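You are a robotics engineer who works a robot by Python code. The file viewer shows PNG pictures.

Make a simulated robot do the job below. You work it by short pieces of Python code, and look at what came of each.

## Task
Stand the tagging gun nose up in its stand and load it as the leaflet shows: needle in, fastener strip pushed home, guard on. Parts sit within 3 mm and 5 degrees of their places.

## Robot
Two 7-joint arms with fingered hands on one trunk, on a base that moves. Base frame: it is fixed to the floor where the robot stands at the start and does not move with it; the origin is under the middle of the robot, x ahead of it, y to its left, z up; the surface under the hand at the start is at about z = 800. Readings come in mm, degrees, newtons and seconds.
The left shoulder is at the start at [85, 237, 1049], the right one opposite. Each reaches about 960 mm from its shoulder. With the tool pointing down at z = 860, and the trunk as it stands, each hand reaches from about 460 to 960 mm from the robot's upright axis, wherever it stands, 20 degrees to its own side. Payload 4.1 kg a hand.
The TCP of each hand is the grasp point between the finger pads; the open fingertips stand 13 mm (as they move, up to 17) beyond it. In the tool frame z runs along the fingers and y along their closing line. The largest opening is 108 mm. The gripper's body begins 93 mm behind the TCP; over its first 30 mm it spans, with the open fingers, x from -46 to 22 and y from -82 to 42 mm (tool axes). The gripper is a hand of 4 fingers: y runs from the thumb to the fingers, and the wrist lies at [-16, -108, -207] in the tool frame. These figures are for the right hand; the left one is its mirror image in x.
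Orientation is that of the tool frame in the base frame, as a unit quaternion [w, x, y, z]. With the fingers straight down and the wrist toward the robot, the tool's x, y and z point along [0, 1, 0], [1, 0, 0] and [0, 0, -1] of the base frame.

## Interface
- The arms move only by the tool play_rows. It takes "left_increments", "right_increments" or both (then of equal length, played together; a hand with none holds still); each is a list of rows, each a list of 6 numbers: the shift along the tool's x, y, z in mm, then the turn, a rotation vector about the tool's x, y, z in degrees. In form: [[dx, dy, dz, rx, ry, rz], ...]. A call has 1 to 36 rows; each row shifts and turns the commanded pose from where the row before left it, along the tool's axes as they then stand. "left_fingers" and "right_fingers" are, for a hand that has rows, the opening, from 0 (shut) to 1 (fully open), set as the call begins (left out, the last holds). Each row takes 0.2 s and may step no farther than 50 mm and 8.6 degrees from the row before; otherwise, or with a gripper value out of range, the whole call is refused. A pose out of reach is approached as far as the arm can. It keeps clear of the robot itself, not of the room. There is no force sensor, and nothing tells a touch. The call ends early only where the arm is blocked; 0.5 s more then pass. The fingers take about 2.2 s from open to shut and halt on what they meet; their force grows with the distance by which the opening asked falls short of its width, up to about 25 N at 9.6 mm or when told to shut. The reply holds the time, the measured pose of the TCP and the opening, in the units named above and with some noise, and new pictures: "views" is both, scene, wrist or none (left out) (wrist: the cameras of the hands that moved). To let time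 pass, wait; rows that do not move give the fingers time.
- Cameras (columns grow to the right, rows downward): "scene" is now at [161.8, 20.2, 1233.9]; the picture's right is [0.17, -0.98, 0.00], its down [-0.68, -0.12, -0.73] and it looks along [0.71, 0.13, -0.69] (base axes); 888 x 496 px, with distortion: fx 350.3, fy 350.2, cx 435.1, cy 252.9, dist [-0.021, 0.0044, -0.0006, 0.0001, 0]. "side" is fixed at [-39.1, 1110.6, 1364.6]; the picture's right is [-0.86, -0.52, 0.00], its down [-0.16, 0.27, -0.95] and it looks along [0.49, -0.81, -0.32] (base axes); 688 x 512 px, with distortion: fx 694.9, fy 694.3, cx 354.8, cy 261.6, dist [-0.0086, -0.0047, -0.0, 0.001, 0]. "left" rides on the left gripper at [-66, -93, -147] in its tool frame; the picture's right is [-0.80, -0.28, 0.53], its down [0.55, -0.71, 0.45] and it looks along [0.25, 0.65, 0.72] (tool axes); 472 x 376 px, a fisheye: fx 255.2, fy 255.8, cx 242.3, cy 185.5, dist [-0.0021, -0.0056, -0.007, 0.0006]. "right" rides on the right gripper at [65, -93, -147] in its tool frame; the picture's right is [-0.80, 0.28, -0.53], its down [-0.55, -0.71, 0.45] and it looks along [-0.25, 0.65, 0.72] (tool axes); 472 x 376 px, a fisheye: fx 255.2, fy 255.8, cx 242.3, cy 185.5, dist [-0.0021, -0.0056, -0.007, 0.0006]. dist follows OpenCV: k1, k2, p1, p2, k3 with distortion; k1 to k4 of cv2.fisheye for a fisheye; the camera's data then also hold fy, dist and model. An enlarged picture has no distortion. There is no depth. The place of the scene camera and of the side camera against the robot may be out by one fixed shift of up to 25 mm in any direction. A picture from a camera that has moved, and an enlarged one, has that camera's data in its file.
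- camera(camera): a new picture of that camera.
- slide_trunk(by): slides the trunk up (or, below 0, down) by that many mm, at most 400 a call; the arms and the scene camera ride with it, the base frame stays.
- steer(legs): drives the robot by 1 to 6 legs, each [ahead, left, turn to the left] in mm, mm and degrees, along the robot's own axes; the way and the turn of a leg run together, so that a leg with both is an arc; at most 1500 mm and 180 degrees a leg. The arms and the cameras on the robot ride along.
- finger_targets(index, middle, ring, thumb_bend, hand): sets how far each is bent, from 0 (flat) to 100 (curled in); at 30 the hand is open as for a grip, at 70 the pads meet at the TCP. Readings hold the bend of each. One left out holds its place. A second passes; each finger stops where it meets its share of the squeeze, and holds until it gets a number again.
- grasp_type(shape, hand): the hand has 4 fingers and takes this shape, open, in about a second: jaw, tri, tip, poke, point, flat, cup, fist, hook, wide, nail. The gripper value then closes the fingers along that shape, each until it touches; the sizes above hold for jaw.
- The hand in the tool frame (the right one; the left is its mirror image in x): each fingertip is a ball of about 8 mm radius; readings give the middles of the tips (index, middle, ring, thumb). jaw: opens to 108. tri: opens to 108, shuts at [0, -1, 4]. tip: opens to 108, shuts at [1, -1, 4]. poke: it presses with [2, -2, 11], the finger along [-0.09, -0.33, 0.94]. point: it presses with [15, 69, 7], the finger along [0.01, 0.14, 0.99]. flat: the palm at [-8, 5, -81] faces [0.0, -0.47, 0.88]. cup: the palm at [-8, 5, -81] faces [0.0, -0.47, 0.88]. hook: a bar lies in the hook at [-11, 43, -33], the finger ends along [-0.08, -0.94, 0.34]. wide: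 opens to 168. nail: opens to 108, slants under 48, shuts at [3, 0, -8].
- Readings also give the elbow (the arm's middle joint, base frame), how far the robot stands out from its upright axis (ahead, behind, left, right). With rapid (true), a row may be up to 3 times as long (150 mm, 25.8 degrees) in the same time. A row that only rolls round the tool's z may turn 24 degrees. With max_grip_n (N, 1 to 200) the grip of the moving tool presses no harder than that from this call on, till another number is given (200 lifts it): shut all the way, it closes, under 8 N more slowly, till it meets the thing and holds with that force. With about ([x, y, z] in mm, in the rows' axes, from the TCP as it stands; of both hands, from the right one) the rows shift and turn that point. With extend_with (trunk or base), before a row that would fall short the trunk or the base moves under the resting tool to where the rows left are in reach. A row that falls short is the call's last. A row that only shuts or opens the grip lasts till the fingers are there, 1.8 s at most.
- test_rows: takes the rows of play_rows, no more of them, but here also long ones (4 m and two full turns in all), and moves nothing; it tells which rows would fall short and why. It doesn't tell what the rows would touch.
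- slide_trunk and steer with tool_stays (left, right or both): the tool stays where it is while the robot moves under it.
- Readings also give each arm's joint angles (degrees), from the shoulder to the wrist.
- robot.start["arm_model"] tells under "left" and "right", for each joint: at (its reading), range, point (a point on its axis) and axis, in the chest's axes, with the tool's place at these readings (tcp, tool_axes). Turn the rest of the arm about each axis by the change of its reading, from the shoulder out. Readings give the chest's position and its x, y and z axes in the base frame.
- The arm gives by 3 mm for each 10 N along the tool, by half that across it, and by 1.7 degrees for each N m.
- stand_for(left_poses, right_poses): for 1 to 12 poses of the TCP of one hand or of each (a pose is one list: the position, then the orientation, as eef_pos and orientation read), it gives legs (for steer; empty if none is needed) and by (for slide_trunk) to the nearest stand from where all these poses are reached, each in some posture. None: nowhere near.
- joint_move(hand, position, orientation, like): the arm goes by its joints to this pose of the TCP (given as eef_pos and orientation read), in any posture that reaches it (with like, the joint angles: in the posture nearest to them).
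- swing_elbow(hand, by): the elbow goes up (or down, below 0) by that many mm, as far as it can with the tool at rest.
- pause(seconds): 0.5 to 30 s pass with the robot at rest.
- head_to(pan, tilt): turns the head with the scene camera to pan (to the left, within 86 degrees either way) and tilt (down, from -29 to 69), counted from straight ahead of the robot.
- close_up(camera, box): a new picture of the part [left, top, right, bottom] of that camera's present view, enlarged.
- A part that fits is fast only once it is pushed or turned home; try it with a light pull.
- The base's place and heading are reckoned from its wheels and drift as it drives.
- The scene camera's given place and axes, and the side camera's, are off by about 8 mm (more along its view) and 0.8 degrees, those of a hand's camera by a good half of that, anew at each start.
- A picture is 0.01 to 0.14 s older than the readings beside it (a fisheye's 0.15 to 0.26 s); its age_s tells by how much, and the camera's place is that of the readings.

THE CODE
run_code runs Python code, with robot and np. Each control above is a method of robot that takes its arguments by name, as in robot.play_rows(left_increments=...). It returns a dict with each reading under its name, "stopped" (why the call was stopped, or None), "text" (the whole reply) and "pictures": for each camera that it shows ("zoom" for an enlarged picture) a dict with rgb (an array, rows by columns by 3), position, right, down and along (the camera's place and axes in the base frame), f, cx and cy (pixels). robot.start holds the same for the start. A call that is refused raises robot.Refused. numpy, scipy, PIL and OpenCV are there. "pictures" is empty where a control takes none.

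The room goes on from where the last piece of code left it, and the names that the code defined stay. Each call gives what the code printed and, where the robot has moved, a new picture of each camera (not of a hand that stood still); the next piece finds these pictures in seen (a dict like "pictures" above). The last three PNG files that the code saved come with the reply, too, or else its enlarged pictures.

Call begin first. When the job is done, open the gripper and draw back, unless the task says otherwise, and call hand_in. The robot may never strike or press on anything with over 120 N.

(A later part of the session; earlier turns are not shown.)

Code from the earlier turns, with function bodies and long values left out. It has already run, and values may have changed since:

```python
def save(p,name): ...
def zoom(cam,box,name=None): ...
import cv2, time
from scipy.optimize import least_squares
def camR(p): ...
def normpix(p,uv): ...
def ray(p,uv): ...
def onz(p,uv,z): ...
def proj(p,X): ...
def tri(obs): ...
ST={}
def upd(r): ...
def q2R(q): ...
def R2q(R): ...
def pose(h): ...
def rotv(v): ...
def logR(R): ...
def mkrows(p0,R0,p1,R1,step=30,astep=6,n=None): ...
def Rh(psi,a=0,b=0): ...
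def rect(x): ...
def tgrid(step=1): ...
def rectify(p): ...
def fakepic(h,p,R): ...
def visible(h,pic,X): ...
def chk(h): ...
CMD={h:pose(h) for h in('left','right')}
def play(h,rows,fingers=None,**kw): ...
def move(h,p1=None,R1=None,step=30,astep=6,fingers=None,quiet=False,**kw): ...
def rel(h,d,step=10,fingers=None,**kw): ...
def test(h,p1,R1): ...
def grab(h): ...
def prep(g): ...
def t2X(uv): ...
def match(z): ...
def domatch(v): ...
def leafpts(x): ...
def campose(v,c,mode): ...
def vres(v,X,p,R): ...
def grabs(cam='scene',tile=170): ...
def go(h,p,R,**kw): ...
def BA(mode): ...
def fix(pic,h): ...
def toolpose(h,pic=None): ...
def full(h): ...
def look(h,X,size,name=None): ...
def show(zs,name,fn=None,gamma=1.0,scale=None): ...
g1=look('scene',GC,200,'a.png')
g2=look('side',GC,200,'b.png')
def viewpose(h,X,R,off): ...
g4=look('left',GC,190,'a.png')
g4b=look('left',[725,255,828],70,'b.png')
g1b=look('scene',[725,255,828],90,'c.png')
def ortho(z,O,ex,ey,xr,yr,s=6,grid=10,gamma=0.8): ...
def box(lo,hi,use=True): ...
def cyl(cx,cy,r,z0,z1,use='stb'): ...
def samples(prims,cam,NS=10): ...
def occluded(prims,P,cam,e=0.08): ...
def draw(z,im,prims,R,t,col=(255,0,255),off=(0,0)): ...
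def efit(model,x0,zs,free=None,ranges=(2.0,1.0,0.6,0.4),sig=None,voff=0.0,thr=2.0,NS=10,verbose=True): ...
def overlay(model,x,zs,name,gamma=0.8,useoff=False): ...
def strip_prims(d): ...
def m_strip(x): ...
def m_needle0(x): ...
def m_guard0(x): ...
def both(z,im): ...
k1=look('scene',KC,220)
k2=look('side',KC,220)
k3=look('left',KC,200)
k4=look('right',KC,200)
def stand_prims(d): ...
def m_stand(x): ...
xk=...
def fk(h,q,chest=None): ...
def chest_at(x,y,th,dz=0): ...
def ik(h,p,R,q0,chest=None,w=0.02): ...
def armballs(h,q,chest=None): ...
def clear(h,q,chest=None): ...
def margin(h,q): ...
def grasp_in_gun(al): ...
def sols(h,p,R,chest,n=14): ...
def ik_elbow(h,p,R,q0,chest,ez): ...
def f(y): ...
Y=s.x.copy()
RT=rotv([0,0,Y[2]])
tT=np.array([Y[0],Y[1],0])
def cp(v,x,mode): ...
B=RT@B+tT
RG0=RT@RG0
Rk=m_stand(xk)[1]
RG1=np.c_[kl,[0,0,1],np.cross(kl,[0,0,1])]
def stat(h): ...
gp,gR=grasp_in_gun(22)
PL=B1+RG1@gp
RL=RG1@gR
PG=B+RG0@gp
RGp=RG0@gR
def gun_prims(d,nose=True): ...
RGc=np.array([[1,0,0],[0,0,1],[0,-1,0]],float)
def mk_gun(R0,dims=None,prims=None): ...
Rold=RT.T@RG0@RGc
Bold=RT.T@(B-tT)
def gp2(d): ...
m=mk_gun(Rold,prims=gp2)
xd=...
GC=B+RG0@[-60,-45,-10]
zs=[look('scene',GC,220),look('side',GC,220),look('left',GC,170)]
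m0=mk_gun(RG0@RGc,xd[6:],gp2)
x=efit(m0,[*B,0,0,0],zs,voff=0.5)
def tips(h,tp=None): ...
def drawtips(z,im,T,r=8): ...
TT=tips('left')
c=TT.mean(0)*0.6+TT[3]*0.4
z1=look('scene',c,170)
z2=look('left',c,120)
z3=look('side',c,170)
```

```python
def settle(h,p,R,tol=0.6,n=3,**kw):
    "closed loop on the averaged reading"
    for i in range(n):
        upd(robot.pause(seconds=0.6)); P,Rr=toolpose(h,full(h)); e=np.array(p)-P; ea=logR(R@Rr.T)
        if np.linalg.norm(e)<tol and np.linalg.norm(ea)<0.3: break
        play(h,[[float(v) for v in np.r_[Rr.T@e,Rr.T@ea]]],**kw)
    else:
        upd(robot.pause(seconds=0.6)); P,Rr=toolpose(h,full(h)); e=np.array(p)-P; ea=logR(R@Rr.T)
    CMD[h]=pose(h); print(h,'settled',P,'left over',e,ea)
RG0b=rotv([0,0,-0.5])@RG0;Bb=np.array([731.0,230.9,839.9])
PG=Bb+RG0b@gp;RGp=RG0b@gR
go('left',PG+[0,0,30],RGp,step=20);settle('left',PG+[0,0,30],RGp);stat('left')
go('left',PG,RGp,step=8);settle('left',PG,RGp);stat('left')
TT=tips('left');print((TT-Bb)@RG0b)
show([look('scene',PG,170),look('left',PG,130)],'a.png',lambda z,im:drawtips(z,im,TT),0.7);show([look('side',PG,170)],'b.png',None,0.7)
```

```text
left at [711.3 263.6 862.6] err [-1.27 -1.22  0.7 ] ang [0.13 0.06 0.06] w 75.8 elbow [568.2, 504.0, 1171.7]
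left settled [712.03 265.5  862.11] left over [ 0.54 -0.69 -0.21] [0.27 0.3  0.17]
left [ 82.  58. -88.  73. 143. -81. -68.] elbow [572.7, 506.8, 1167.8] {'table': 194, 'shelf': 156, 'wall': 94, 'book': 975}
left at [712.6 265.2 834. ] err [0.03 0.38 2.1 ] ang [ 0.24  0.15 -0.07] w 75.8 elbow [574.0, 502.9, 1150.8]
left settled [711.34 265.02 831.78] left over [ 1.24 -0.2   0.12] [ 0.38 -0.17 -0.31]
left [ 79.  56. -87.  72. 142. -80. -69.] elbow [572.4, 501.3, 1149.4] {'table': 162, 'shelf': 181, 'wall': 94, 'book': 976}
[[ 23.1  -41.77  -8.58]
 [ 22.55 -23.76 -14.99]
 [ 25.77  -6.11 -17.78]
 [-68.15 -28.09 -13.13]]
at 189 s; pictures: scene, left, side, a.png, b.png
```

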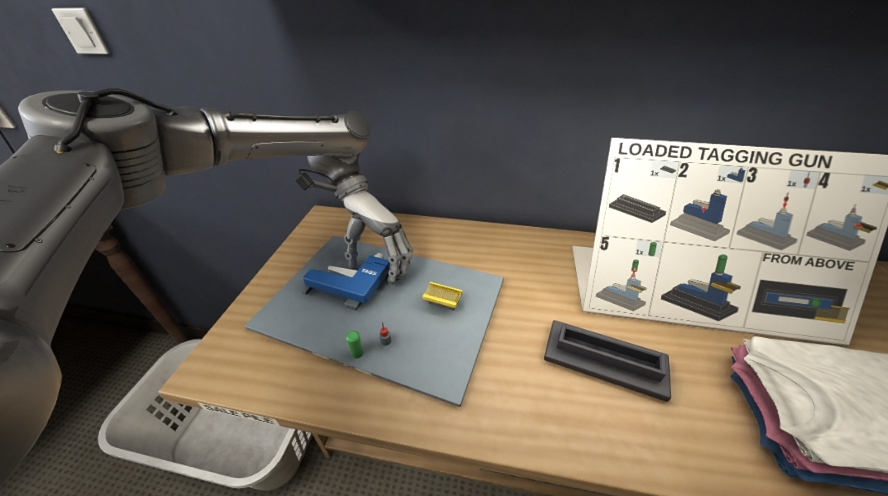

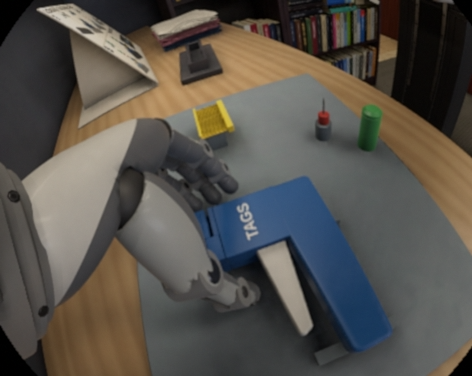

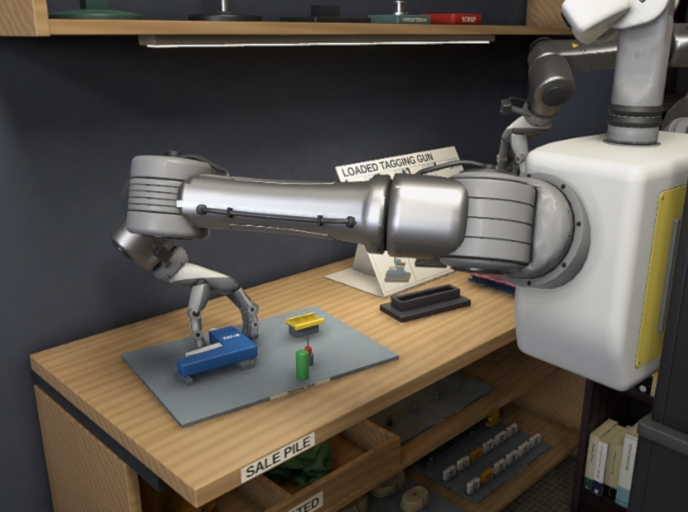

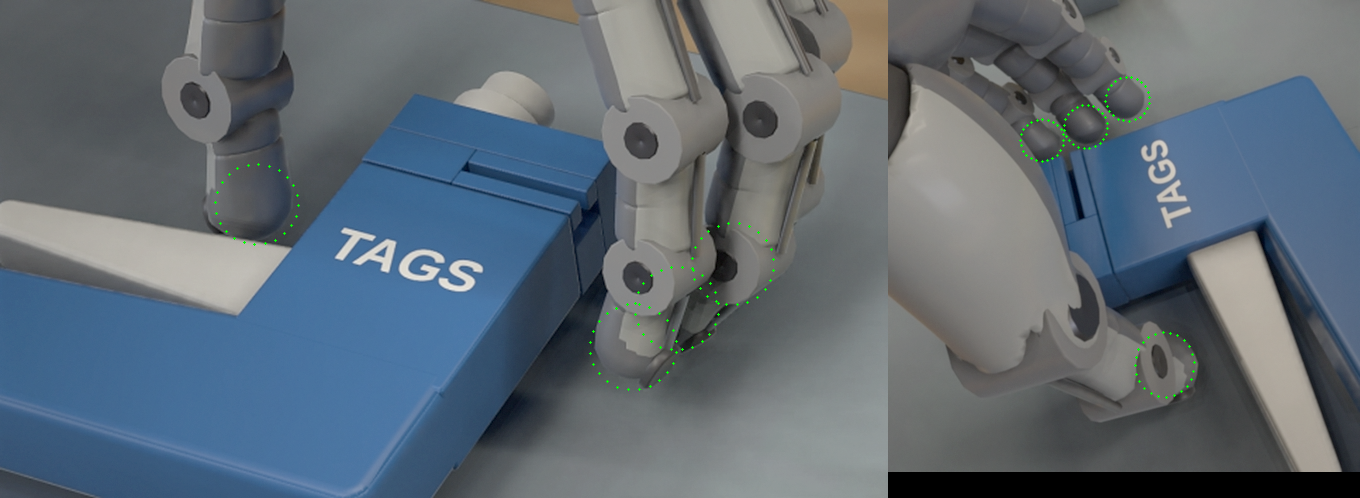

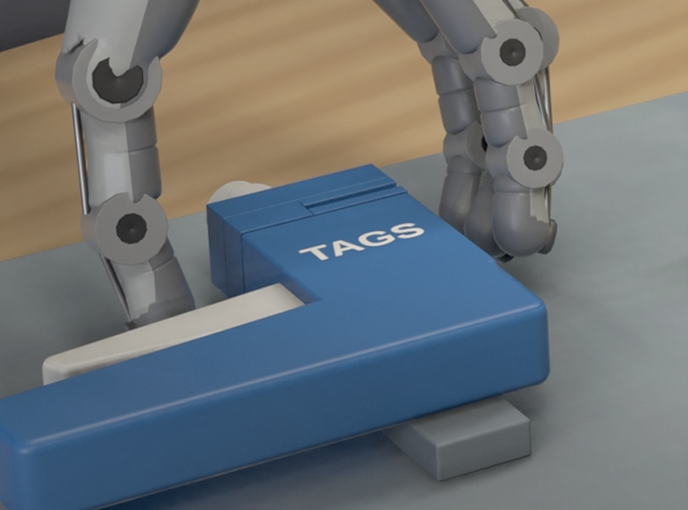

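```python
play('left',[[0]*6]*4,fingers=0.5)
play('left',[[0]*6]*8,fingers=0.0,max_grip_n=20)
upd(robot.pause(seconds=0.6));print(ST['left_grip_width'],ST['left_fingertips'],pose('left')[0])
show([look('scene',PG+RG0b@[-30,-20,0],220),look('left',PG+RG0b@[-30,-20,0],170)],'a.png',None,0.7)
rel('left',[0,0,25],step=5)
upd(robot.pause(seconds=0.6));print(ST['left_grip_width'],ST['left_fingertips'])
c=PG+RG0b@[-30,-20,25]
zs=[look('scene',c,240),look('left',c,190),look('side',c,220)]
show(zs[:2],'b.png',None,0.7);show(zs[2:],'c.png',None,0.7)
```

```text
39.4 [[-9.0, 27.9, 3.8], [9.1, 28.5, 4.3], [28.1, 27.9, -0.1], [2.2, -28.1, 3.5]] [711.8 266.1 831.4]
left at [713.1 265.9 856.8] err [ 1.3 -0.2  0.4] ang [ 0.11 -0.14  0.08] w 38.7 elbow [573.9, 508.9, 1164.1]
38.7 [[-9.0, 27.9, 3.8], [10.2, 27.3, 4.7], [27.3, 27.4, -0.4], [2.2, -28.1, 3.5]]
at 196 s; pictures: scene, left, side, a.png, b.png, c.png
```

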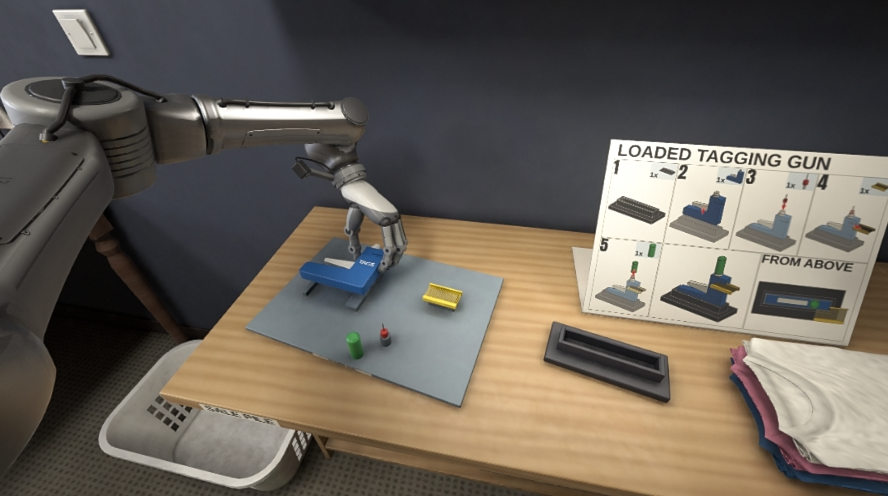

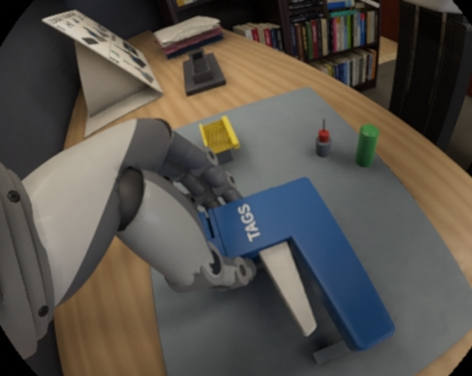

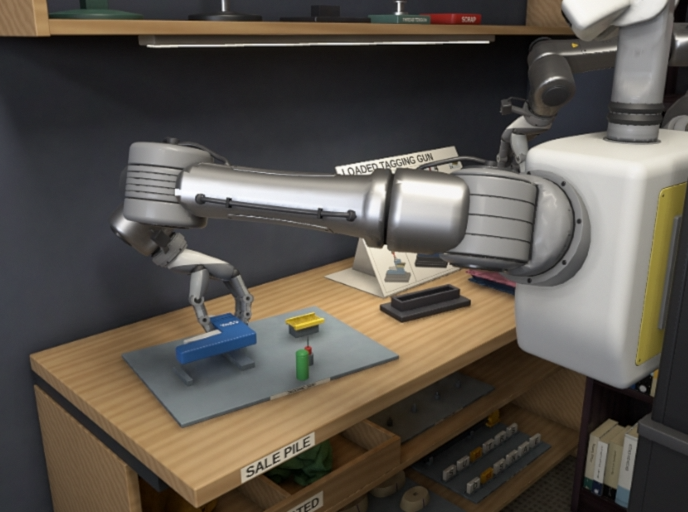

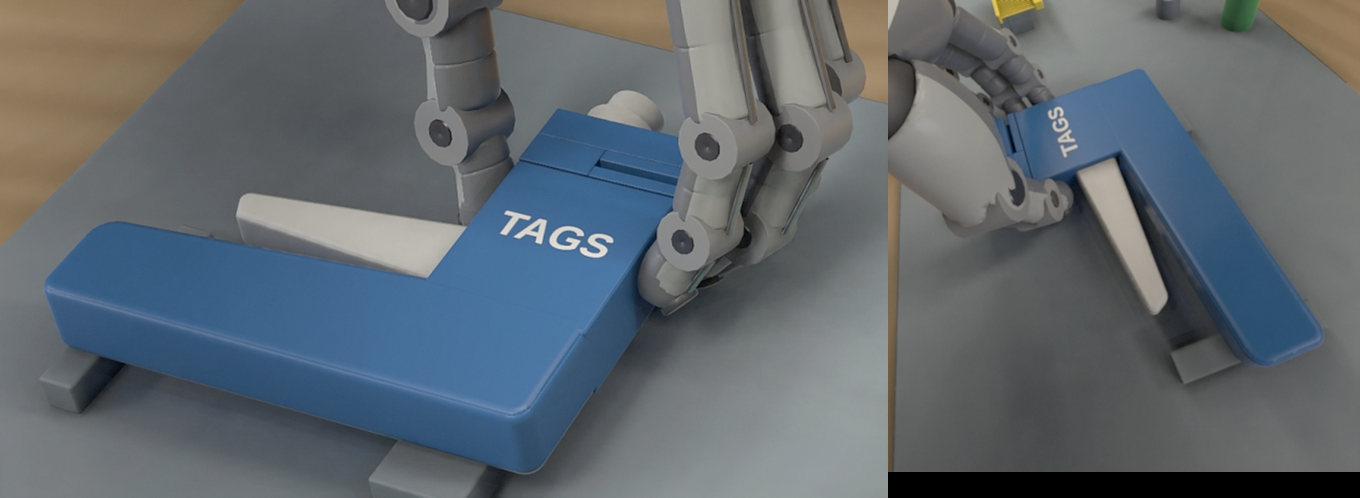

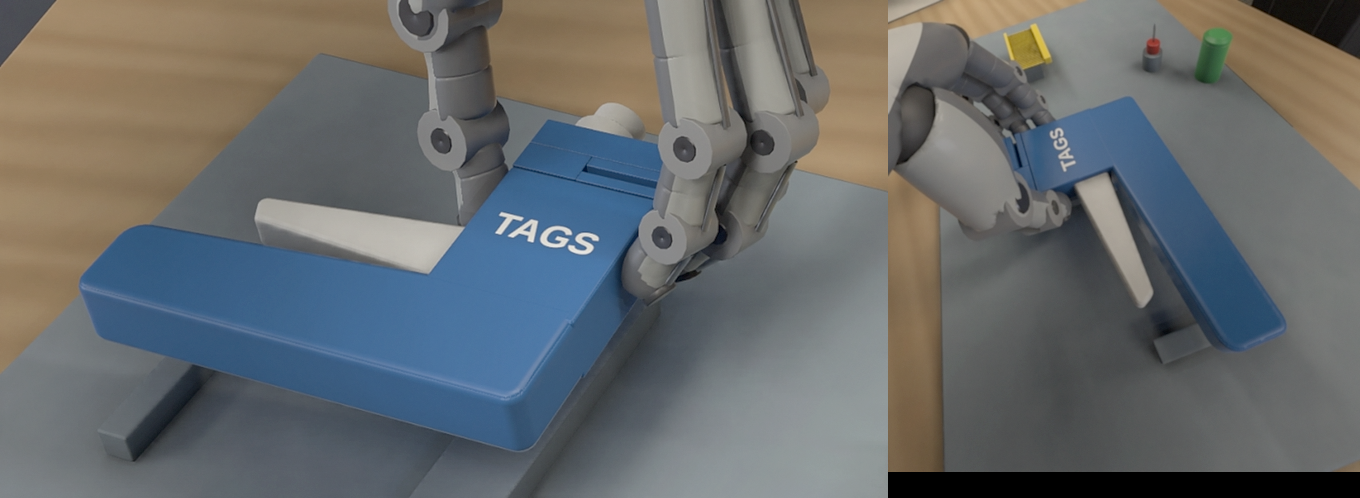

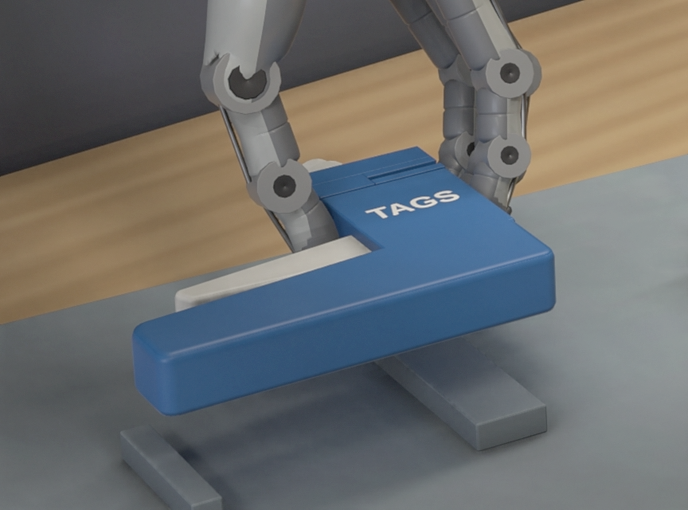

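```python
go('left',PG+[0,0,120],RGp,step=15)
go('left',[600,100,1020],Rh(-105,0,10),step=20,astep=4);stat('left')
go('left',PL+[-10,50,150],RL,step=20,astep=4);stat('left')
go('left',PL+[0,0,60],RL,step=15,astep=4);stat('left');print(ST['left_fingertips'])
upd(robot.head_to(pan=-25,tilt=40))
```

```text
left at [712.2 263.3 952.4] err [-0.37 -1.52  0.5 ] ang [-0.03 -0.04 -0.01] w 38.7 elbow [565.1, 515.1, 1214.8]
left at [ 597.8  101.1 1019.6] err [-2.2  1.1 -0.4] ang [ 0.2   0.14 -0.21] w 38.6 elbow [520.3, 535.4, 1315.2]
left [109.  68. -97. 127. 109. -35. -16.] elbow [520.3, 535.4, 1315.2] {'table': 323, 'shelf': 86, 'wall': 292, 'book': 843}
left at [ 473.7 -103.7 1033.9] err [-0.71 -0.39 -0.57] ang [-0.18  0.01  0.37] w 38.6 elbow [581.9, 320.2, 1195.3]
left [ 95.  32. -96. 136.   1. -70.  31.] elbow [581.9, 320.2, 1195.3] {'table': 196, 'shelf': 112, 'wall': 310, 'book': 667}
left at [ 485.8 -153.5  943.4] err [ 1.39 -0.19 -1.07] ang [ 0.34 -0.18 -0.23] w 38.6 elbow [577.9, 284.5, 1121.7]
left [  88.   23. -102.  122.   -8.  -66.   33.] elbow [577.9, 284.5, 1121.7] {'table': 109, 'shelf': 165, 'wall': 305, 'book': 622}
[[-9.4, 26.3, 3.9], [9.7, 27.0, 4.2], [26.6, 27.8, 0.0], [2.2, -28.1, 3.5]]
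at 208 s; pictures: scene, left, side
```

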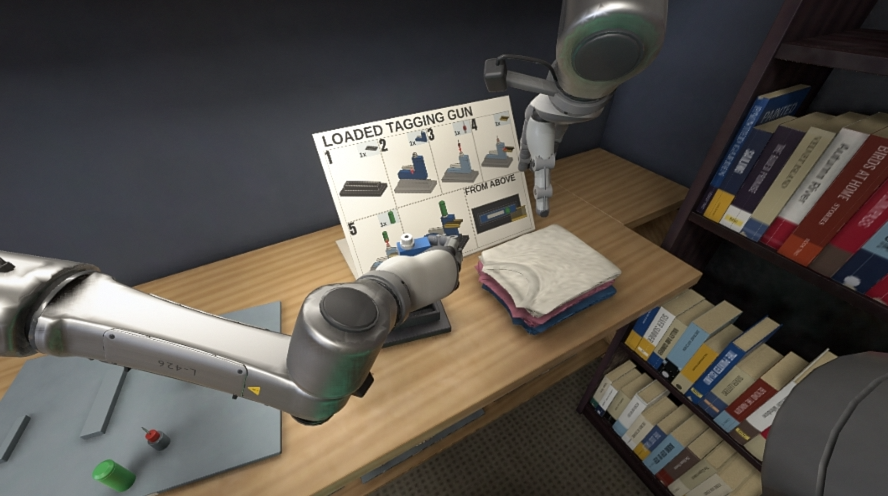

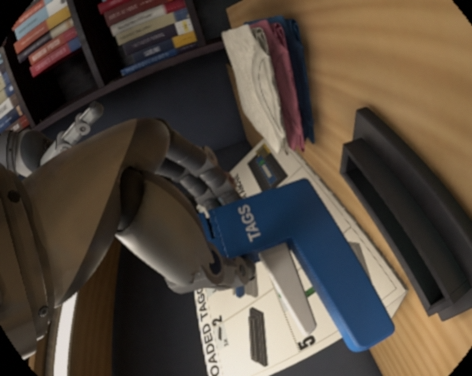

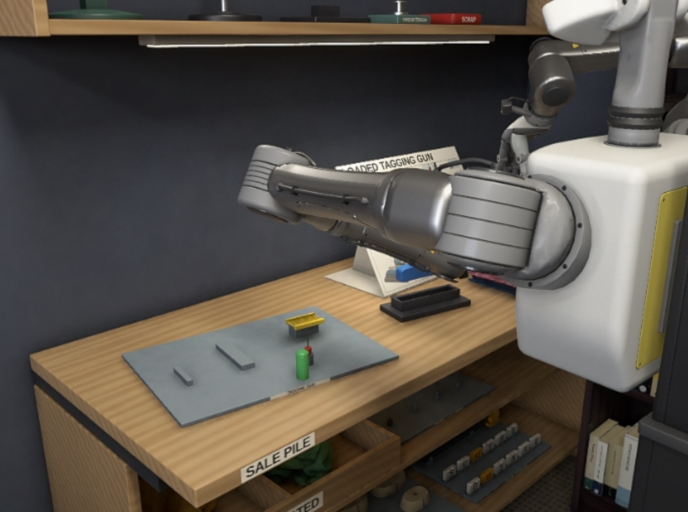

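```python
_samples0=samples;_occ0=occluded
def samples(prims,cam,NS=10):
    base=[p for p in prims if p[0] in'bc'];P=[];D=[]
    if any(p[3] for p in base):
        a,b,_=_samples0(base,cam,NS);P.append(a);D.append(b)
    t=(np.arange(NS)+0.5)/NS
    for p in prims:
        if p[0]=='e':
            _,pts,dirs,nrm=p;P.append(pts);D.append(dirs*(nrm is None or (cam-pts.mean(0))@nrm/np.linalg.norm(cam-pts.mean(0))>0.2))
        if p[0]=='r':
            _,a,b,(r,n1,n2)=p;ax=(b-a)/np.linalg.norm(b-a);c=a+t[:,None]*(b-a);v=cam-a;v=v-ax*(v@ax);dv=np.linalg.norm(v);v/=dv
            n=np.cross(ax,v);n*=np.sign(n@(n1+n2));ok=(n@n1>-0.03)&(n@n2>-0.03)
            P.append(c+r*n);D.append(np.tile(ax,(NS,1))*ok)
    P=np.vstack(P);return P,np.vstack(D),np.zeros(len(P))
def occluded(prims,P,cam,e=0.08): return _occ0([p for p in prims if p[0] in'bc'],P,cam,e)
def draw(z,im,prims,R,t,col=(255,0,255),off=(0,0)):
    cam=R.T@(z['position']-t);P,D,ID=samples(prims,cam,14);P=P[~occluded(prims,P,cam)&(np.abs(D).sum(1)>0)]
    for u in proj(z,P@R.T+t)+off:
        if 0<=u[0]<im.shape[1] and 0<=u[1]<im.shape[0]: cv2.circle(im,(int(round(u[0])),int(round(u[1]))),1,col,-1)
def redge(a,b,r,n1,n2):
    n1=np.array(n1,float);n2=np.array(n2,float);o=-r*(n1+n2);return ('r',np.array(a,float)+o,np.array(b,float)+o,(r,n1,n2))
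# learn the letter edges from the sharp head-camera picture
m=mk_gun(Rold,xd[6:],gp2);x1=efit(m,xd[:6],[g1b],free=[0,1],ranges=(0.8,0.5,0.3));_,R_,t_=m(x1)
im=ortho(g1b,t_,R_[:,0],R_[:,2],(-42,-4),(-52,-36),s=12,grid=0,gamma=0.7)[...,0].astype(np.float32);im=cv2.GaussianBlur(im,(0,0),1.5)
from scipy.ndimage import zoom as _z
lv=(np.percentile(im,20)+np.percentile(im,95))/2;cs,_=cv2.findContours((_z(im,2,order=1)>lv).astype(np.uint8),cv2.RETR_LIST,cv2.CHAIN_APPROX_NONE)
LP=[];LD=[]
for c in cs:
    c=c[:,0].astype(float)*(np.array(im.shape[::-1])-1)/(np.array(im.shape[::-1])*2-1);n=len(c)
    if n<60: continue
    for i in range(0,n,40):
        a,b,d=c[(i-12)%n],c[i],c[(i+12)%n]
        if np.linalg.norm((a+d)/2-b)>1.3: continue
        tt=(d-a)/np.linalg.norm(d-a);LP.append([-42+b[0]/12,0,-36-b[1]/12]);LD.append([tt[0],0,-tt[1]])
LP=np.array(LP);LD=np.array(LD);print(len(LP))
def seg(a,b,nrm=None,n=8):
    a=np.array(a,float);b=np.array(b,float);t=(np.arange(n)+0.5)/n;return ('e',a+t[:,None]*(b-a),np.tile((b-a)/np.linalg.norm(b-a),(n,1)),None if nrm is None else np.array(nrm,float))
def gun_full(d):
    HL,Th,GL,GH,nx,r1,h1,r2,h2,rr,r3=d
    pr=[box([-HL,0,-10.6],[0,Th,0],False),box([-HL+.3,.3,-70],[-.3,Th-.3,-10.6],False),box([-GL+1.5,1.2,-GH+1.2],[-1.5,Th-1.2,-77],False),box([-108,4,-64],[-HL,Th-4,-49],False),cyl(nx,Th/2,r1,0,h1,'stb'),cyl(nx,Th/2,r2,h1,h2,'st'),('e',LP,LD,np.array([0,-1.,0]))]
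    for y in(0,Th):
        pr+=[seg([-HL,y,0],[0,y,0],n=12),seg([-HL,y,0],[-HL,y,-20]),seg([0,y,0],[0,y,-10],n=6)]
        ny=[0,-1 if y==0 else 1,0]
        pr+=[redge([-GL+8,y,-GH],[-70,y,-GH],rr,ny,[0,0,-1]),redge([-70,y,-GH],[-8,y,-GH],rr,ny,[0,0,-1]),redge([-GL,y,-GH+6],[-GL,y,-81],rr,ny,[-1,0,0]),redge([0,y,-GH+6],[0,y,-74],rr,ny,[1,0,0]),redge([0,y,-70],[0,y,-24],r3,ny,[1,0,0]),redge([-HL,y,-66],[-HL,y,-24],r3,ny,[-1,0,0])]
    pr+=[seg([0,0,0],[0,Th,0]),seg([-HL,0,0],[-HL,Th,0])]
    return pr
m=mk_gun(Rold,prims=gun_full)
xd2=efit(m,[*xd,2.5,0.8],[g1,g1b,g2,g4,g4b],voff=0.5,ranges=(1.2,1,0.6,0.4))
GD=xd2[6:];overlay(m,xd2,[g1,g4],'a.png',useoff=True)
upd(robot.pause(seconds=0.5))
tp=toolpose('left',full('left'));Rg=tp[1]@gR.T;Bg=tp[0]-Rg@gp
c=Bg+Rg@[-60,-90,-10]
zs=[look('left',c,200),look('side',c,220),look('right',c,220),look('scene',c,220)]
show([zs[0],zs[1]],'b.png',None,0.6);show([zs[2],zs[3]],'c.png',None,0.6)
```

```text
fit [729.78 231.89 839.91  -0.01   0.17  -0.51] n [136] med 0.037 
75
fit [729.39 231.95 839.95  -0.06   0.17  -0.17  45.88  22.03 135.76 101.83 -31.98  10.53   6.66   7.99  15.87   3.11   1.46] n [181, 154, 167, 199, 159] med 0.056 ('off', [[0.01, -0.36], [0.13, -0.31], [-0.6, -0.49], [0.24, 0.05], [0.31, 0.21]])
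at 209 s; pictures: scene, side, a.png, b.png, c.png
```

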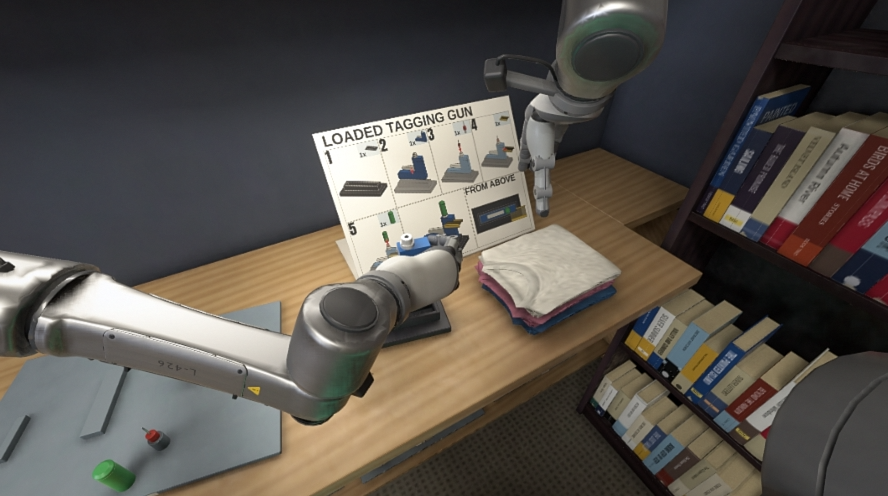

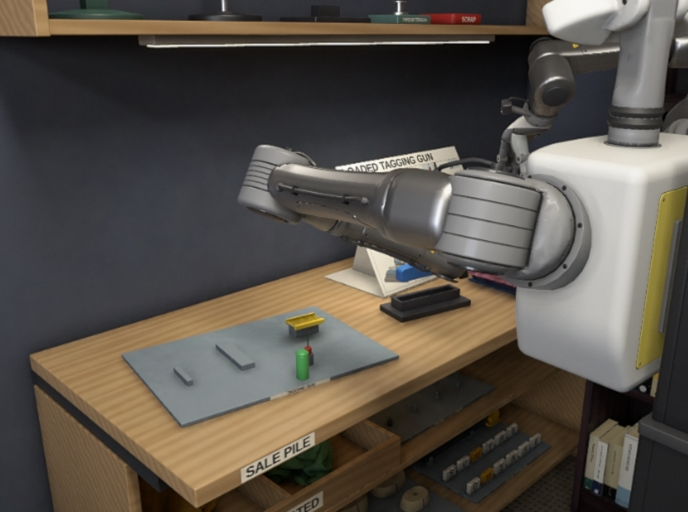

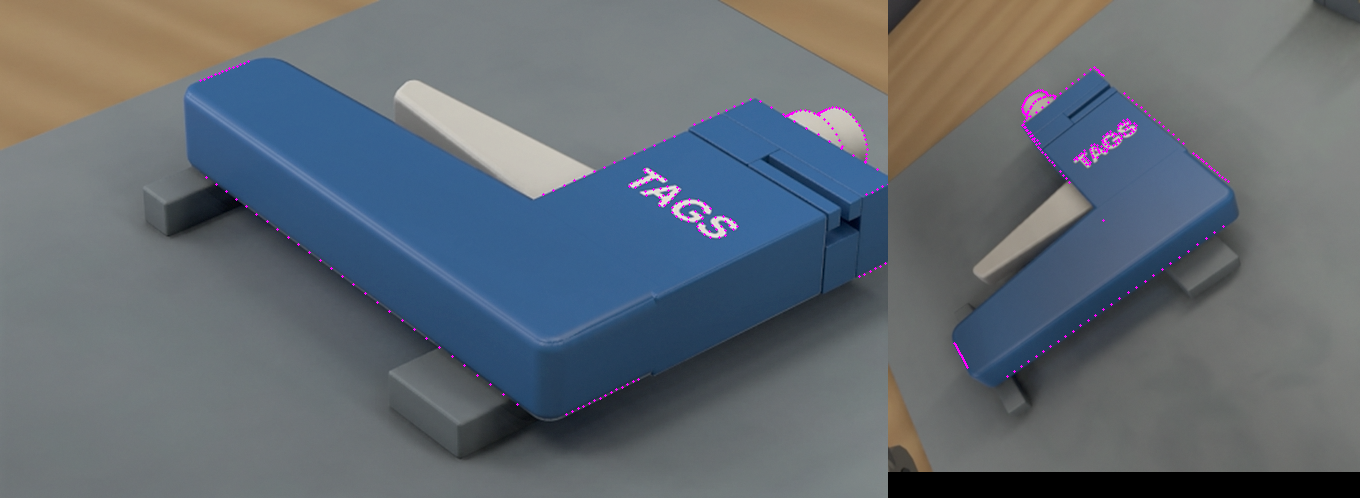

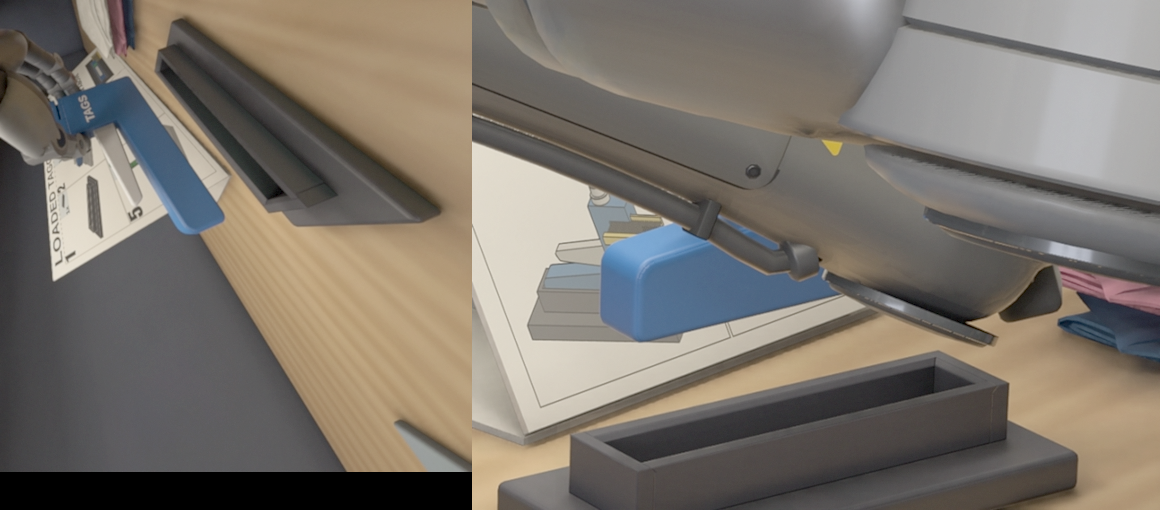

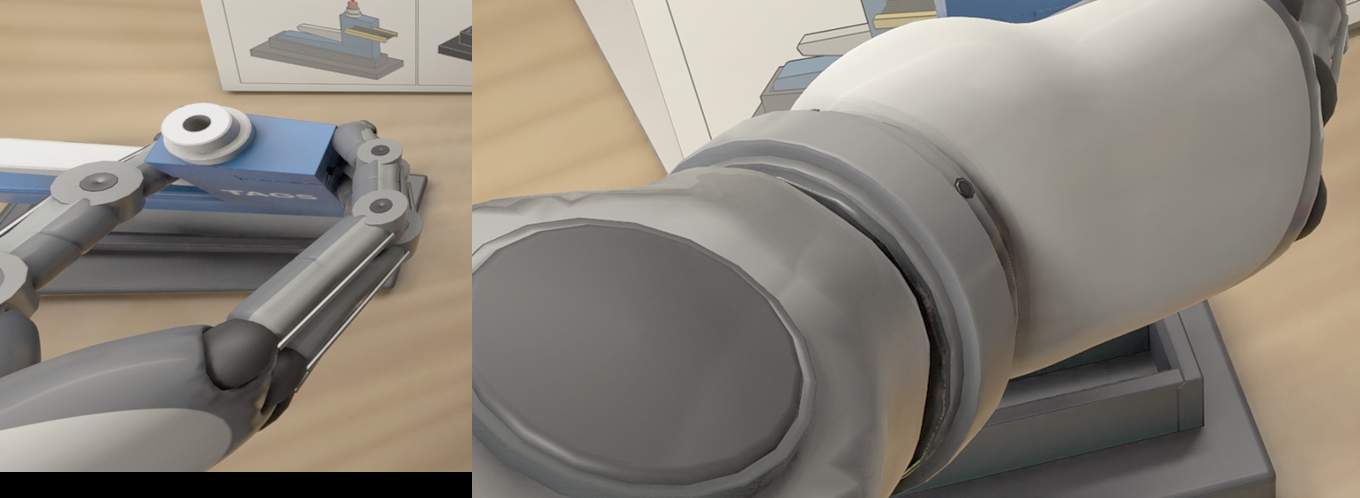

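```python
go('left',PL+[0,0,34],RL,step=8);upd(robot.pause(seconds=1));stat('left')
mG=mk_gun(RG1@RGc,GD,gun_full)
def stand_full(d):
    L,Wd,Hh,BL,BW,BH=d[:6];pr=[box([-L/2,-Wd/2,-Hh],[L/2,Wd/2,0]),box([-BL/2+.5,-BW/2+.5,-Hh-BH],[BL/2-.5,BW/2-.5,-Hh],False)]
    for sx in(-1,1):
        pr+=[redge([sx*BL/2,-BW/2+4,-Hh],[sx*BL/2,BW/2-4,-Hh],2,[sx,0,0],[0,0,1]),redge([-BL/2+4,sx*BW/2,-Hh],[BL/2-4,sx*BW/2,-Hh],2,[0,sx,0],[0,0,1])]
        for sy in(-1,1): pr.append(redge([sx*BL/2,sy*BW/2,-Hh-BH+2],[sx*BL/2,sy*BW/2,-Hh-2],2,[sx,0,0],[0,sy,0]))
    return pr
def m_stand2(x): return stand_full(x[6:12]),rotv([0,0,x[5]])@rotv([x[3],x[4],0]),x[:3]
xk0=xk[:12].copy();xk0[:3]=RT.T@(xk[:3]-tT);xk0[5]-=Y[2];xk0[9:11]=[180,80]
xk1=efit(m_stand2,xk0,[k1,k2,k3,k4],free=[0,1,2,5,6,7,8,9,10],voff=0.5,ranges=(1.5,1,0.6),thr=1.5)
xk=np.r_[xk[:6],xk1[6:12]]
def gun_guess():
    tp=toolpose('left',full('left'));Rg=tp[1]@GIH[1];return np.r_[tp[0]+tp[1]@GIH[0],logR(Rg@(RG1@RGc).T)]
GIH=(-gR.T@gp,gR.T@RGc)
x0=gun_guess();_,Rg,Bg=mG(x0)
zl=[look('left',Bg+Rg@[-23,0,-55],75),look('left',Bg+Rg@[-105,0,-90],75),look('left',Bg+Rg@[-35,0,-105],80)]
zk=[look('left',xk[:3]+Rk@[50,-15,-15],80),look('left',xk[:3]+Rk@[-50,-15,-15],60)]
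zside=look('side',xk[:3]+[0,0,20],220);zr=look('right',Bg+Rg@[-30,0,-50],150)
xgL=efit(mG,x0,zl,ranges=(3,2,1,0.6,0.4));print('guess',x0)
xkL=efit(m_stand2,xk,zk,free=[0,1,2,5],ranges=(2,1,0.6,0.4),thr=1.2)
def ov2(z,im): draw(z,im,*mG(xgL));draw(z,im,*m_stand2(xkL),col=(0,255,0))
show(zl,'a.png',ov2,0.6);show(zk+[zr],'b.png',ov2,0.5);show([zside],'c.png',ov2,0.6)
```

```text
left at [ 485.  -154.   920.5] err [ 0.59 -0.69  2.03] ang [-0.12  0.09  0.11] w 38.4 elbow [573.5, 279.8, 1098.6]
left [  85.   22. -103.  120.  -11.  -66.   33.] elbow [573.8, 277.3, 1097.8] {'table': 84, 'shelf': 186, 'wall': 307, 'book': 621}
fit [ 507.11 -115.49  834.4     0.      0.   -117.36  150.94   36.89   20.13  179.48   79.43   12.2 ] n [130, 100, 109, 120] med 0.077 ('off', [[-0.58, 0.1], [-0.48, 0.34], [-0.54, 0.09], [-1.17, -0.87]])
fit [ 465.42 -169.72  952.55   -2.18   -1.22    0.4 ] n [91, 21, 21] med 0.038 
guess [ 465.93 -171.02  952.5    -0.17   -0.09    0.19]
fit [ 505.94 -115.04  836.72    0.      0.   -117.42  150.94   36.89   20.13  179.48   79.43   12.2 ] n [44, 15] med 0.083
at 211 s; pictures: scene, left, side, a.png, b.png, c.png
```

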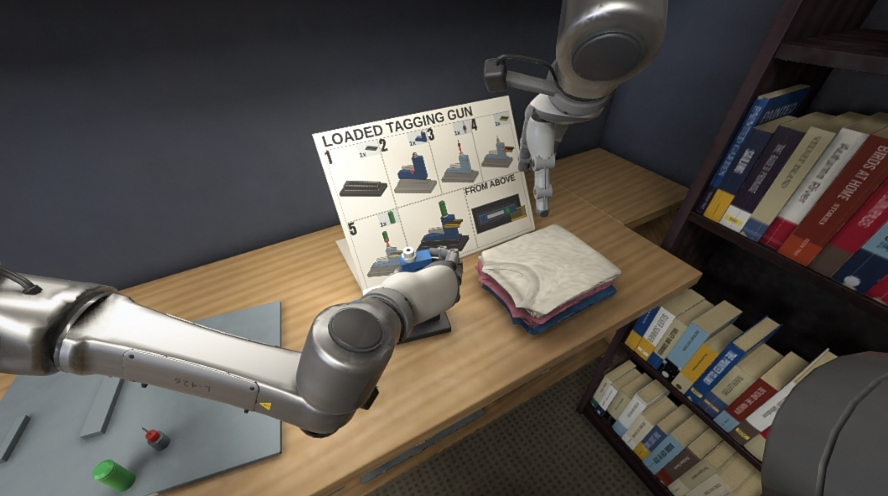

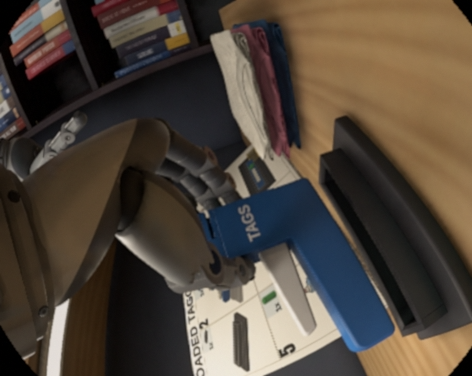

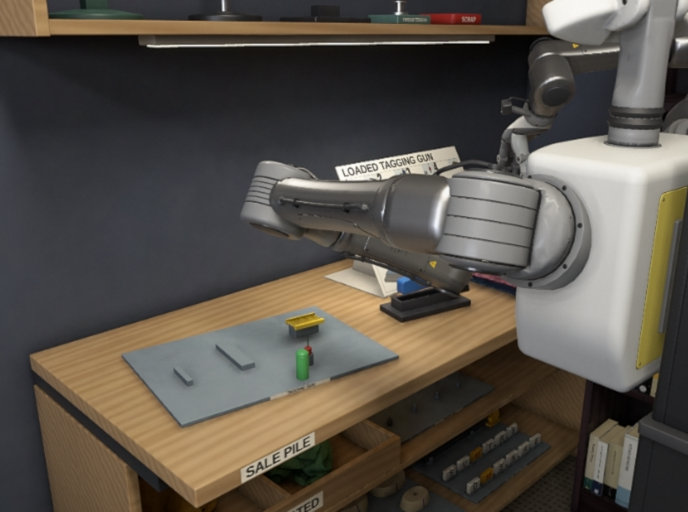

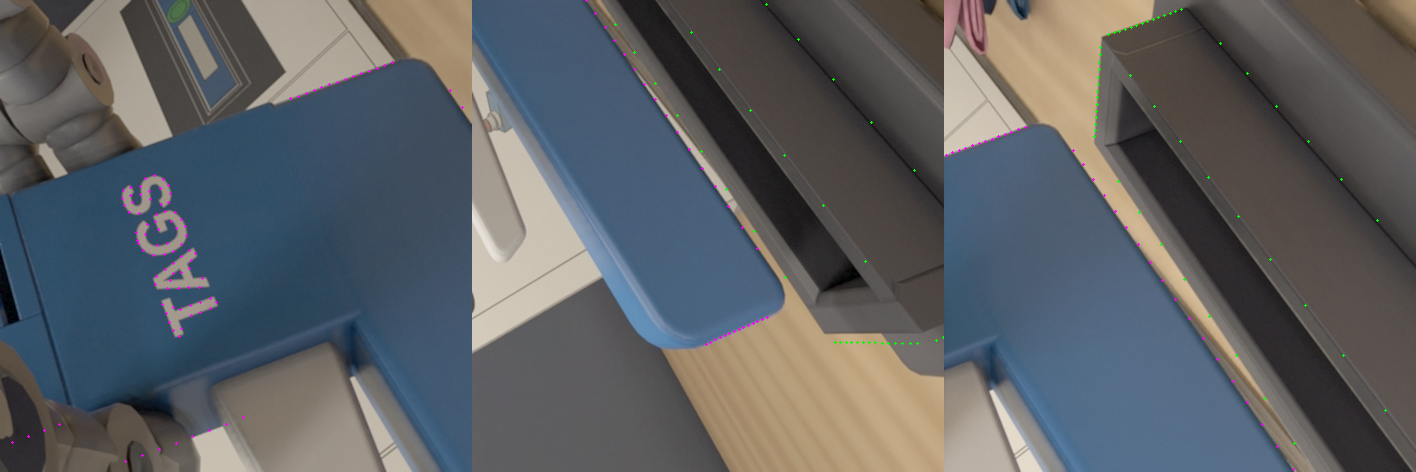

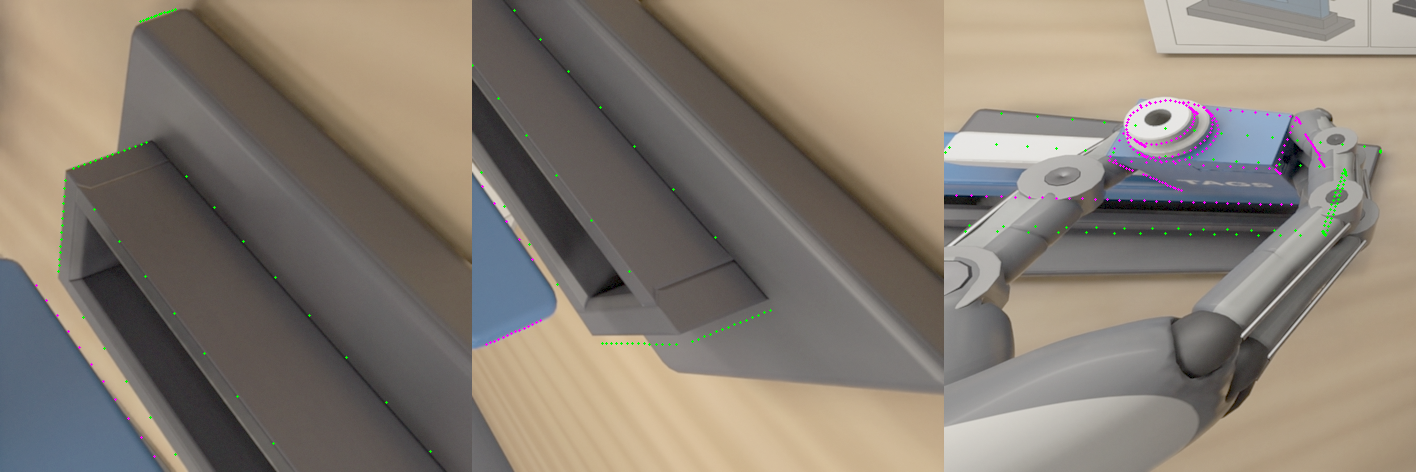

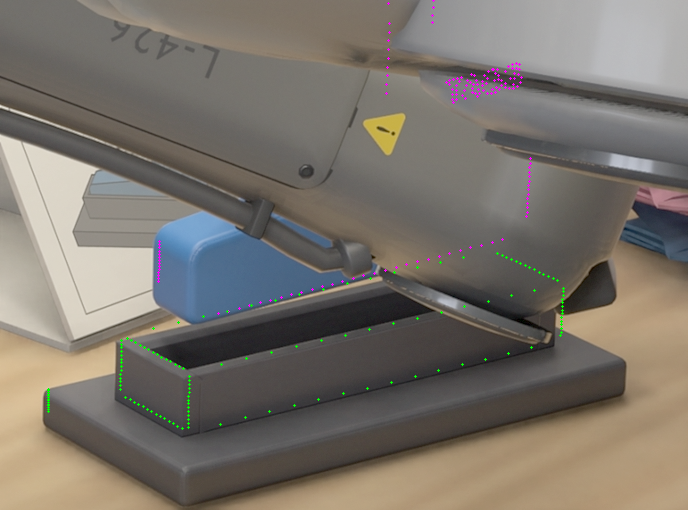

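```python
L2,W2,H2=xk[6]/2,xk[7]/2,xk[8]
picks=[(zk[0],(67,170),[L2,-W2,0]),(zk[0],(58,274),[L2,W2,0]),(zk[0],(155,142),[L2,-W2,-H2]),(zk[1],(209,333),[-L2,-W2,0]),(zk[1],(121,334),[-L2,W2,0]),(zk[1],(296,299),[-L2,-W2,-H2])]
def pickfit(model,x0,picks,free):
    def f(y):
        x=np.array(x0,float);x[free]=y;_,R,t=model(x);return np.concatenate([(proj(z,R@np.array(P,float)+t)[0]-uv) for z,uv,P in picks])
    s=least_squares(f,np.array(x0,float)[free]);x=np.array(x0,float);x[free]=s.x;print('pick',x[:6],s.fun.round(1));return x
xkL=pickfit(m_stand2,xk,picks,[0,1,2,5])
xkL=efit(m_stand2,xkL,zk+zl[1:],free=[0,1,2,3,4,5],ranges=(0.8,0.6,0.4),thr=1.2,NS=20,sig=[10,10,10,.3,.3,.3]+[1]*6);print(xk[:6])
def moved(z,dR,dt):
    q=dict(z);R=dR@camR(z);q.update(position=dR@z['position']+dt,right=R[:,0],down=R[:,1],along=R[:,2]);return q
def align(zs,model,xseen,xtrue):
    _,Ra,ta=model(xseen);_,Rb,tb=model(xtrue);dR=Rb@Ra.T;return [moved(z,dR,tb-dR@ta) for z in zs]
zl2=align(zl,m_stand2,xkL,xk)
xkR=efit(m_stand2,xk,[zr],free=[0,1],ranges=(2,1,0.5),thr=1.2);xkS=efit(m_stand2,xk,[zside],free=[0,2],ranges=(2,1,0.5),thr=1.2)
zr2=align([zr],m_stand2,xkR,xk);zs2=align([zside],m_stand2,xkS,xk)
x1=efit(mG,x0+np.r_[xk[:3]-xkL[:3],0,0,0],zl2,ranges=(2,1,0.6,0.4))
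x2=efit(mG,x1,zl2+zr2+zs2,ranges=(2,1,0.6,0.4))
def gun_vs_stand(x):
    _,R,t=mG(x);P=np.array([[-135.8,11,-102],[0,11,-102],[0,11,0]])@R.T+t
    print('bottom ends / top in stand frame',((P-xk[:3])@Rk).round(2).tolist(),'rot',logR(Rk.T@R))
gun_vs_stand(x1);gun_vs_stand(x2)
def ov2(z,im): draw(z,im,*mG(x2));draw(z,im,*m_stand2(xk),col=(0,255,0))
show(zl2,'a.png',ov2,0.6);show(zr2+zs2,'b.png',ov2,0.6)
```

```text
pick [ 506.84 -116.96  835.5     0.      0.   -117.62] [ 0.5 -0.3  1.5  3.5 -0.2 -3.  -2.5  1.1 -0.7  0.3  1.5 -1. ]
fit [ 506.64 -116.8   835.91    0.07   -0.08 -117.48  150.94   36.89   20.13  179.48   79.43   12.2 ] n [88, 82, 53, 74] med 0.038 
[ 507.47 -115.37  834.77    0.      0.   -117.41]
fit [ 508.12 -115.73  834.77    0.      0.   -117.41  150.94   36.89   20.13  179.48   79.43   12.2 ] n [48] med 0.188 
fit [ 508.09 -115.37  833.93    0.      0.   -117.41  150.94   36.89   20.13  179.48   79.43   12.2 ] n [89] med 0.055 
fit [ 466.37 -168.55  951.32   -2.07   -1.2     0.47] n [91, 21, 21] med 0.038 
fit [ 466.93 -168.65  951.46   -1.92   -0.72    0.36] n [92, 21, 21, 183, 45] med 0.157 
bottom ends / top in stand frame [[-67.44, 1.53, 11.96], [68.32, 2.59, 15.03], [66.04, -1.0, 116.94]] rot [ 2.01 -1.29  0.47]
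bottom ends / top in stand frame [[-67.42, 1.45, 11.78], [68.34, 2.26, 15.05], [65.9, -0.46, 116.99]] rot [ 1.52 -1.38  0.36]
at 211 s; pictures: a.png, b.png
```

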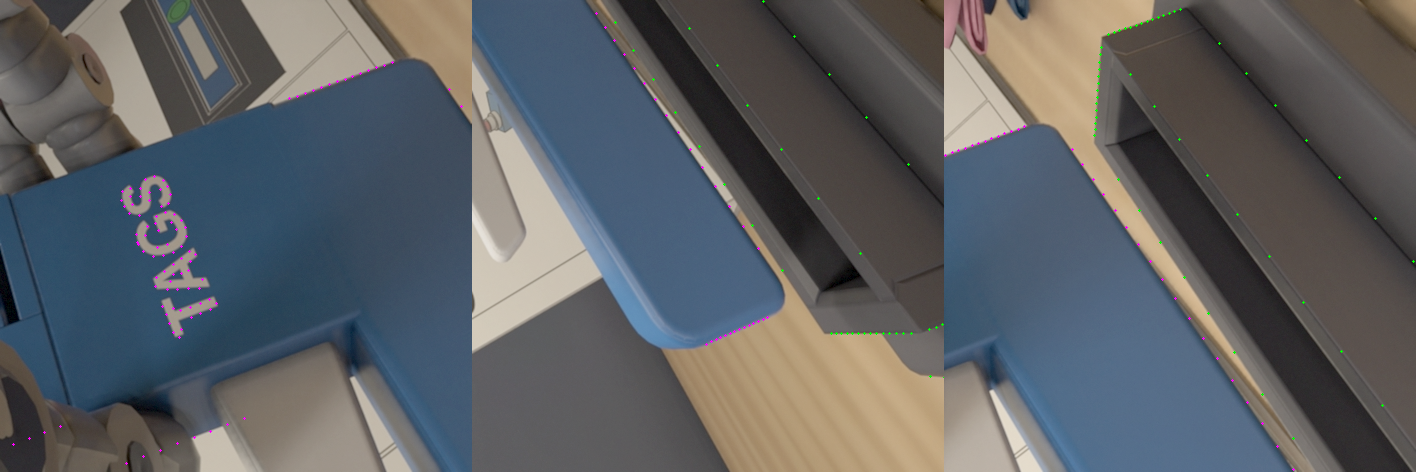

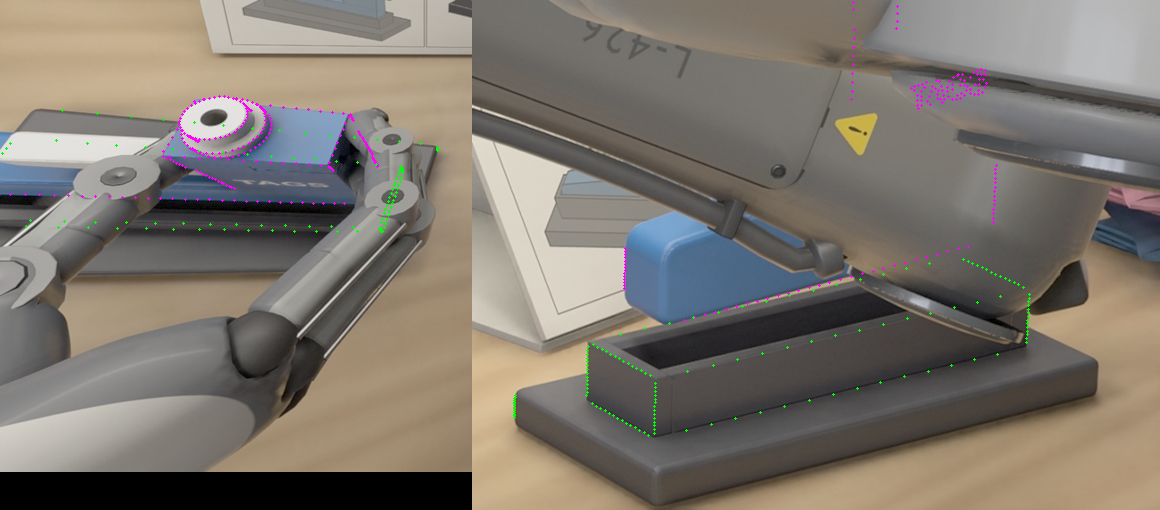

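```python
def nudge(h,dt=(0,0,0),rv=(0,0,0),pivot=None,n=None,step=3,**kw):
    "world shift dt of the pivot and world turn rv about it, relative to the present command"
    p,R=pose(h);dR=rotv(rv);pv=p if pivot is None else np.array(pivot,float)
    p1=pv+dR@(p-pv)+np.array(dt,float)
    r=play(h,mkrows(p,R,p1,dR@R,step,1.5,n),**kw);CMD[h]=pose(h);return r
def set_gih(x):
    global GIH
    tp=toolpose('left',full('left'));_,R,t=mG(x);GIH=(tp[1].T@(t-tp[0]),tp[1].T@R)
set_gih(xgL);XKL=xkL.copy()
def meas_gun(pics=True):
    global XKL
    upd(robot.pause(seconds=0.8))
    x0=gun_guess();_,Rg,Bg=mG(x0)
    zl=[look('left',Bg+Rg@[-23,0,-55],75),look('left',Bg+Rg@[-105,0,-90],75),look('left',Bg+Rg@[-35,0,-105],80)]
    zk=[look('left',xk[:3]+Rk@[50,-15,-15],80),look('left',xk[:3]+Rk@[-50,-15,-15],60)]
    xg_=efit(mG,x0,zl,ranges=(1.5,1,0.6,0.4),sig=[2,2,2,1,1,1])
    XKL=efit(m_stand2,XKL,zk+zl[1:],free=[0,1,2,3,4,5],ranges=(3,2,1.2,0.8,0.4),thr=1.2,NS=20,sig=[10,10,10,.3,.3,.3]+[1]*6)
    _,R,t=mG(xg_);_,Rs,ts=m_stand2(XKL);P=(np.array([[-135.8,11,-102],[0,11,-102],[0,11,0]])@R.T+t-ts)@Rs;rv=logR(Rs.T@R)
    print('bottom ends/top',P.round(2).tolist(),'rot',rv)
    def ov(z,im): draw(z,im,*mG(xg_));draw(z,im,*m_stand2(XKL),col=(0,255,0))
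    if pics: show(zl,'a.png',ov,0.6)
    return P,rv
piv=xk[:3]+Rk@[0.45,1.9,13.4]
nudge('left',Rk@[-0.45,-1.9,-8.5],Rk@[-1.7,1.35,-0.4],piv)
P,rv=meas_gun()
```

```text
fit [ 465.31 -170.69  942.2    -0.09   -0.08   -0.29] n [91, 21, 21] med 0.039 
fit [ 506.37 -116.26  835.25   -9.18    0.76 -116.04  150.94   36.89   20.13  179.48   79.43   12.2 ] n [52, 56, 50, 56] med 0.131 
bottom ends/top [[-68.47, 1.41, 4.23], [67.26, -2.65, 5.51], [65.82, -19.12, 106.16]] rot [ 9.3  -0.68 -1.67]
at 213 s; pictures: scene, left, side, a.png
```

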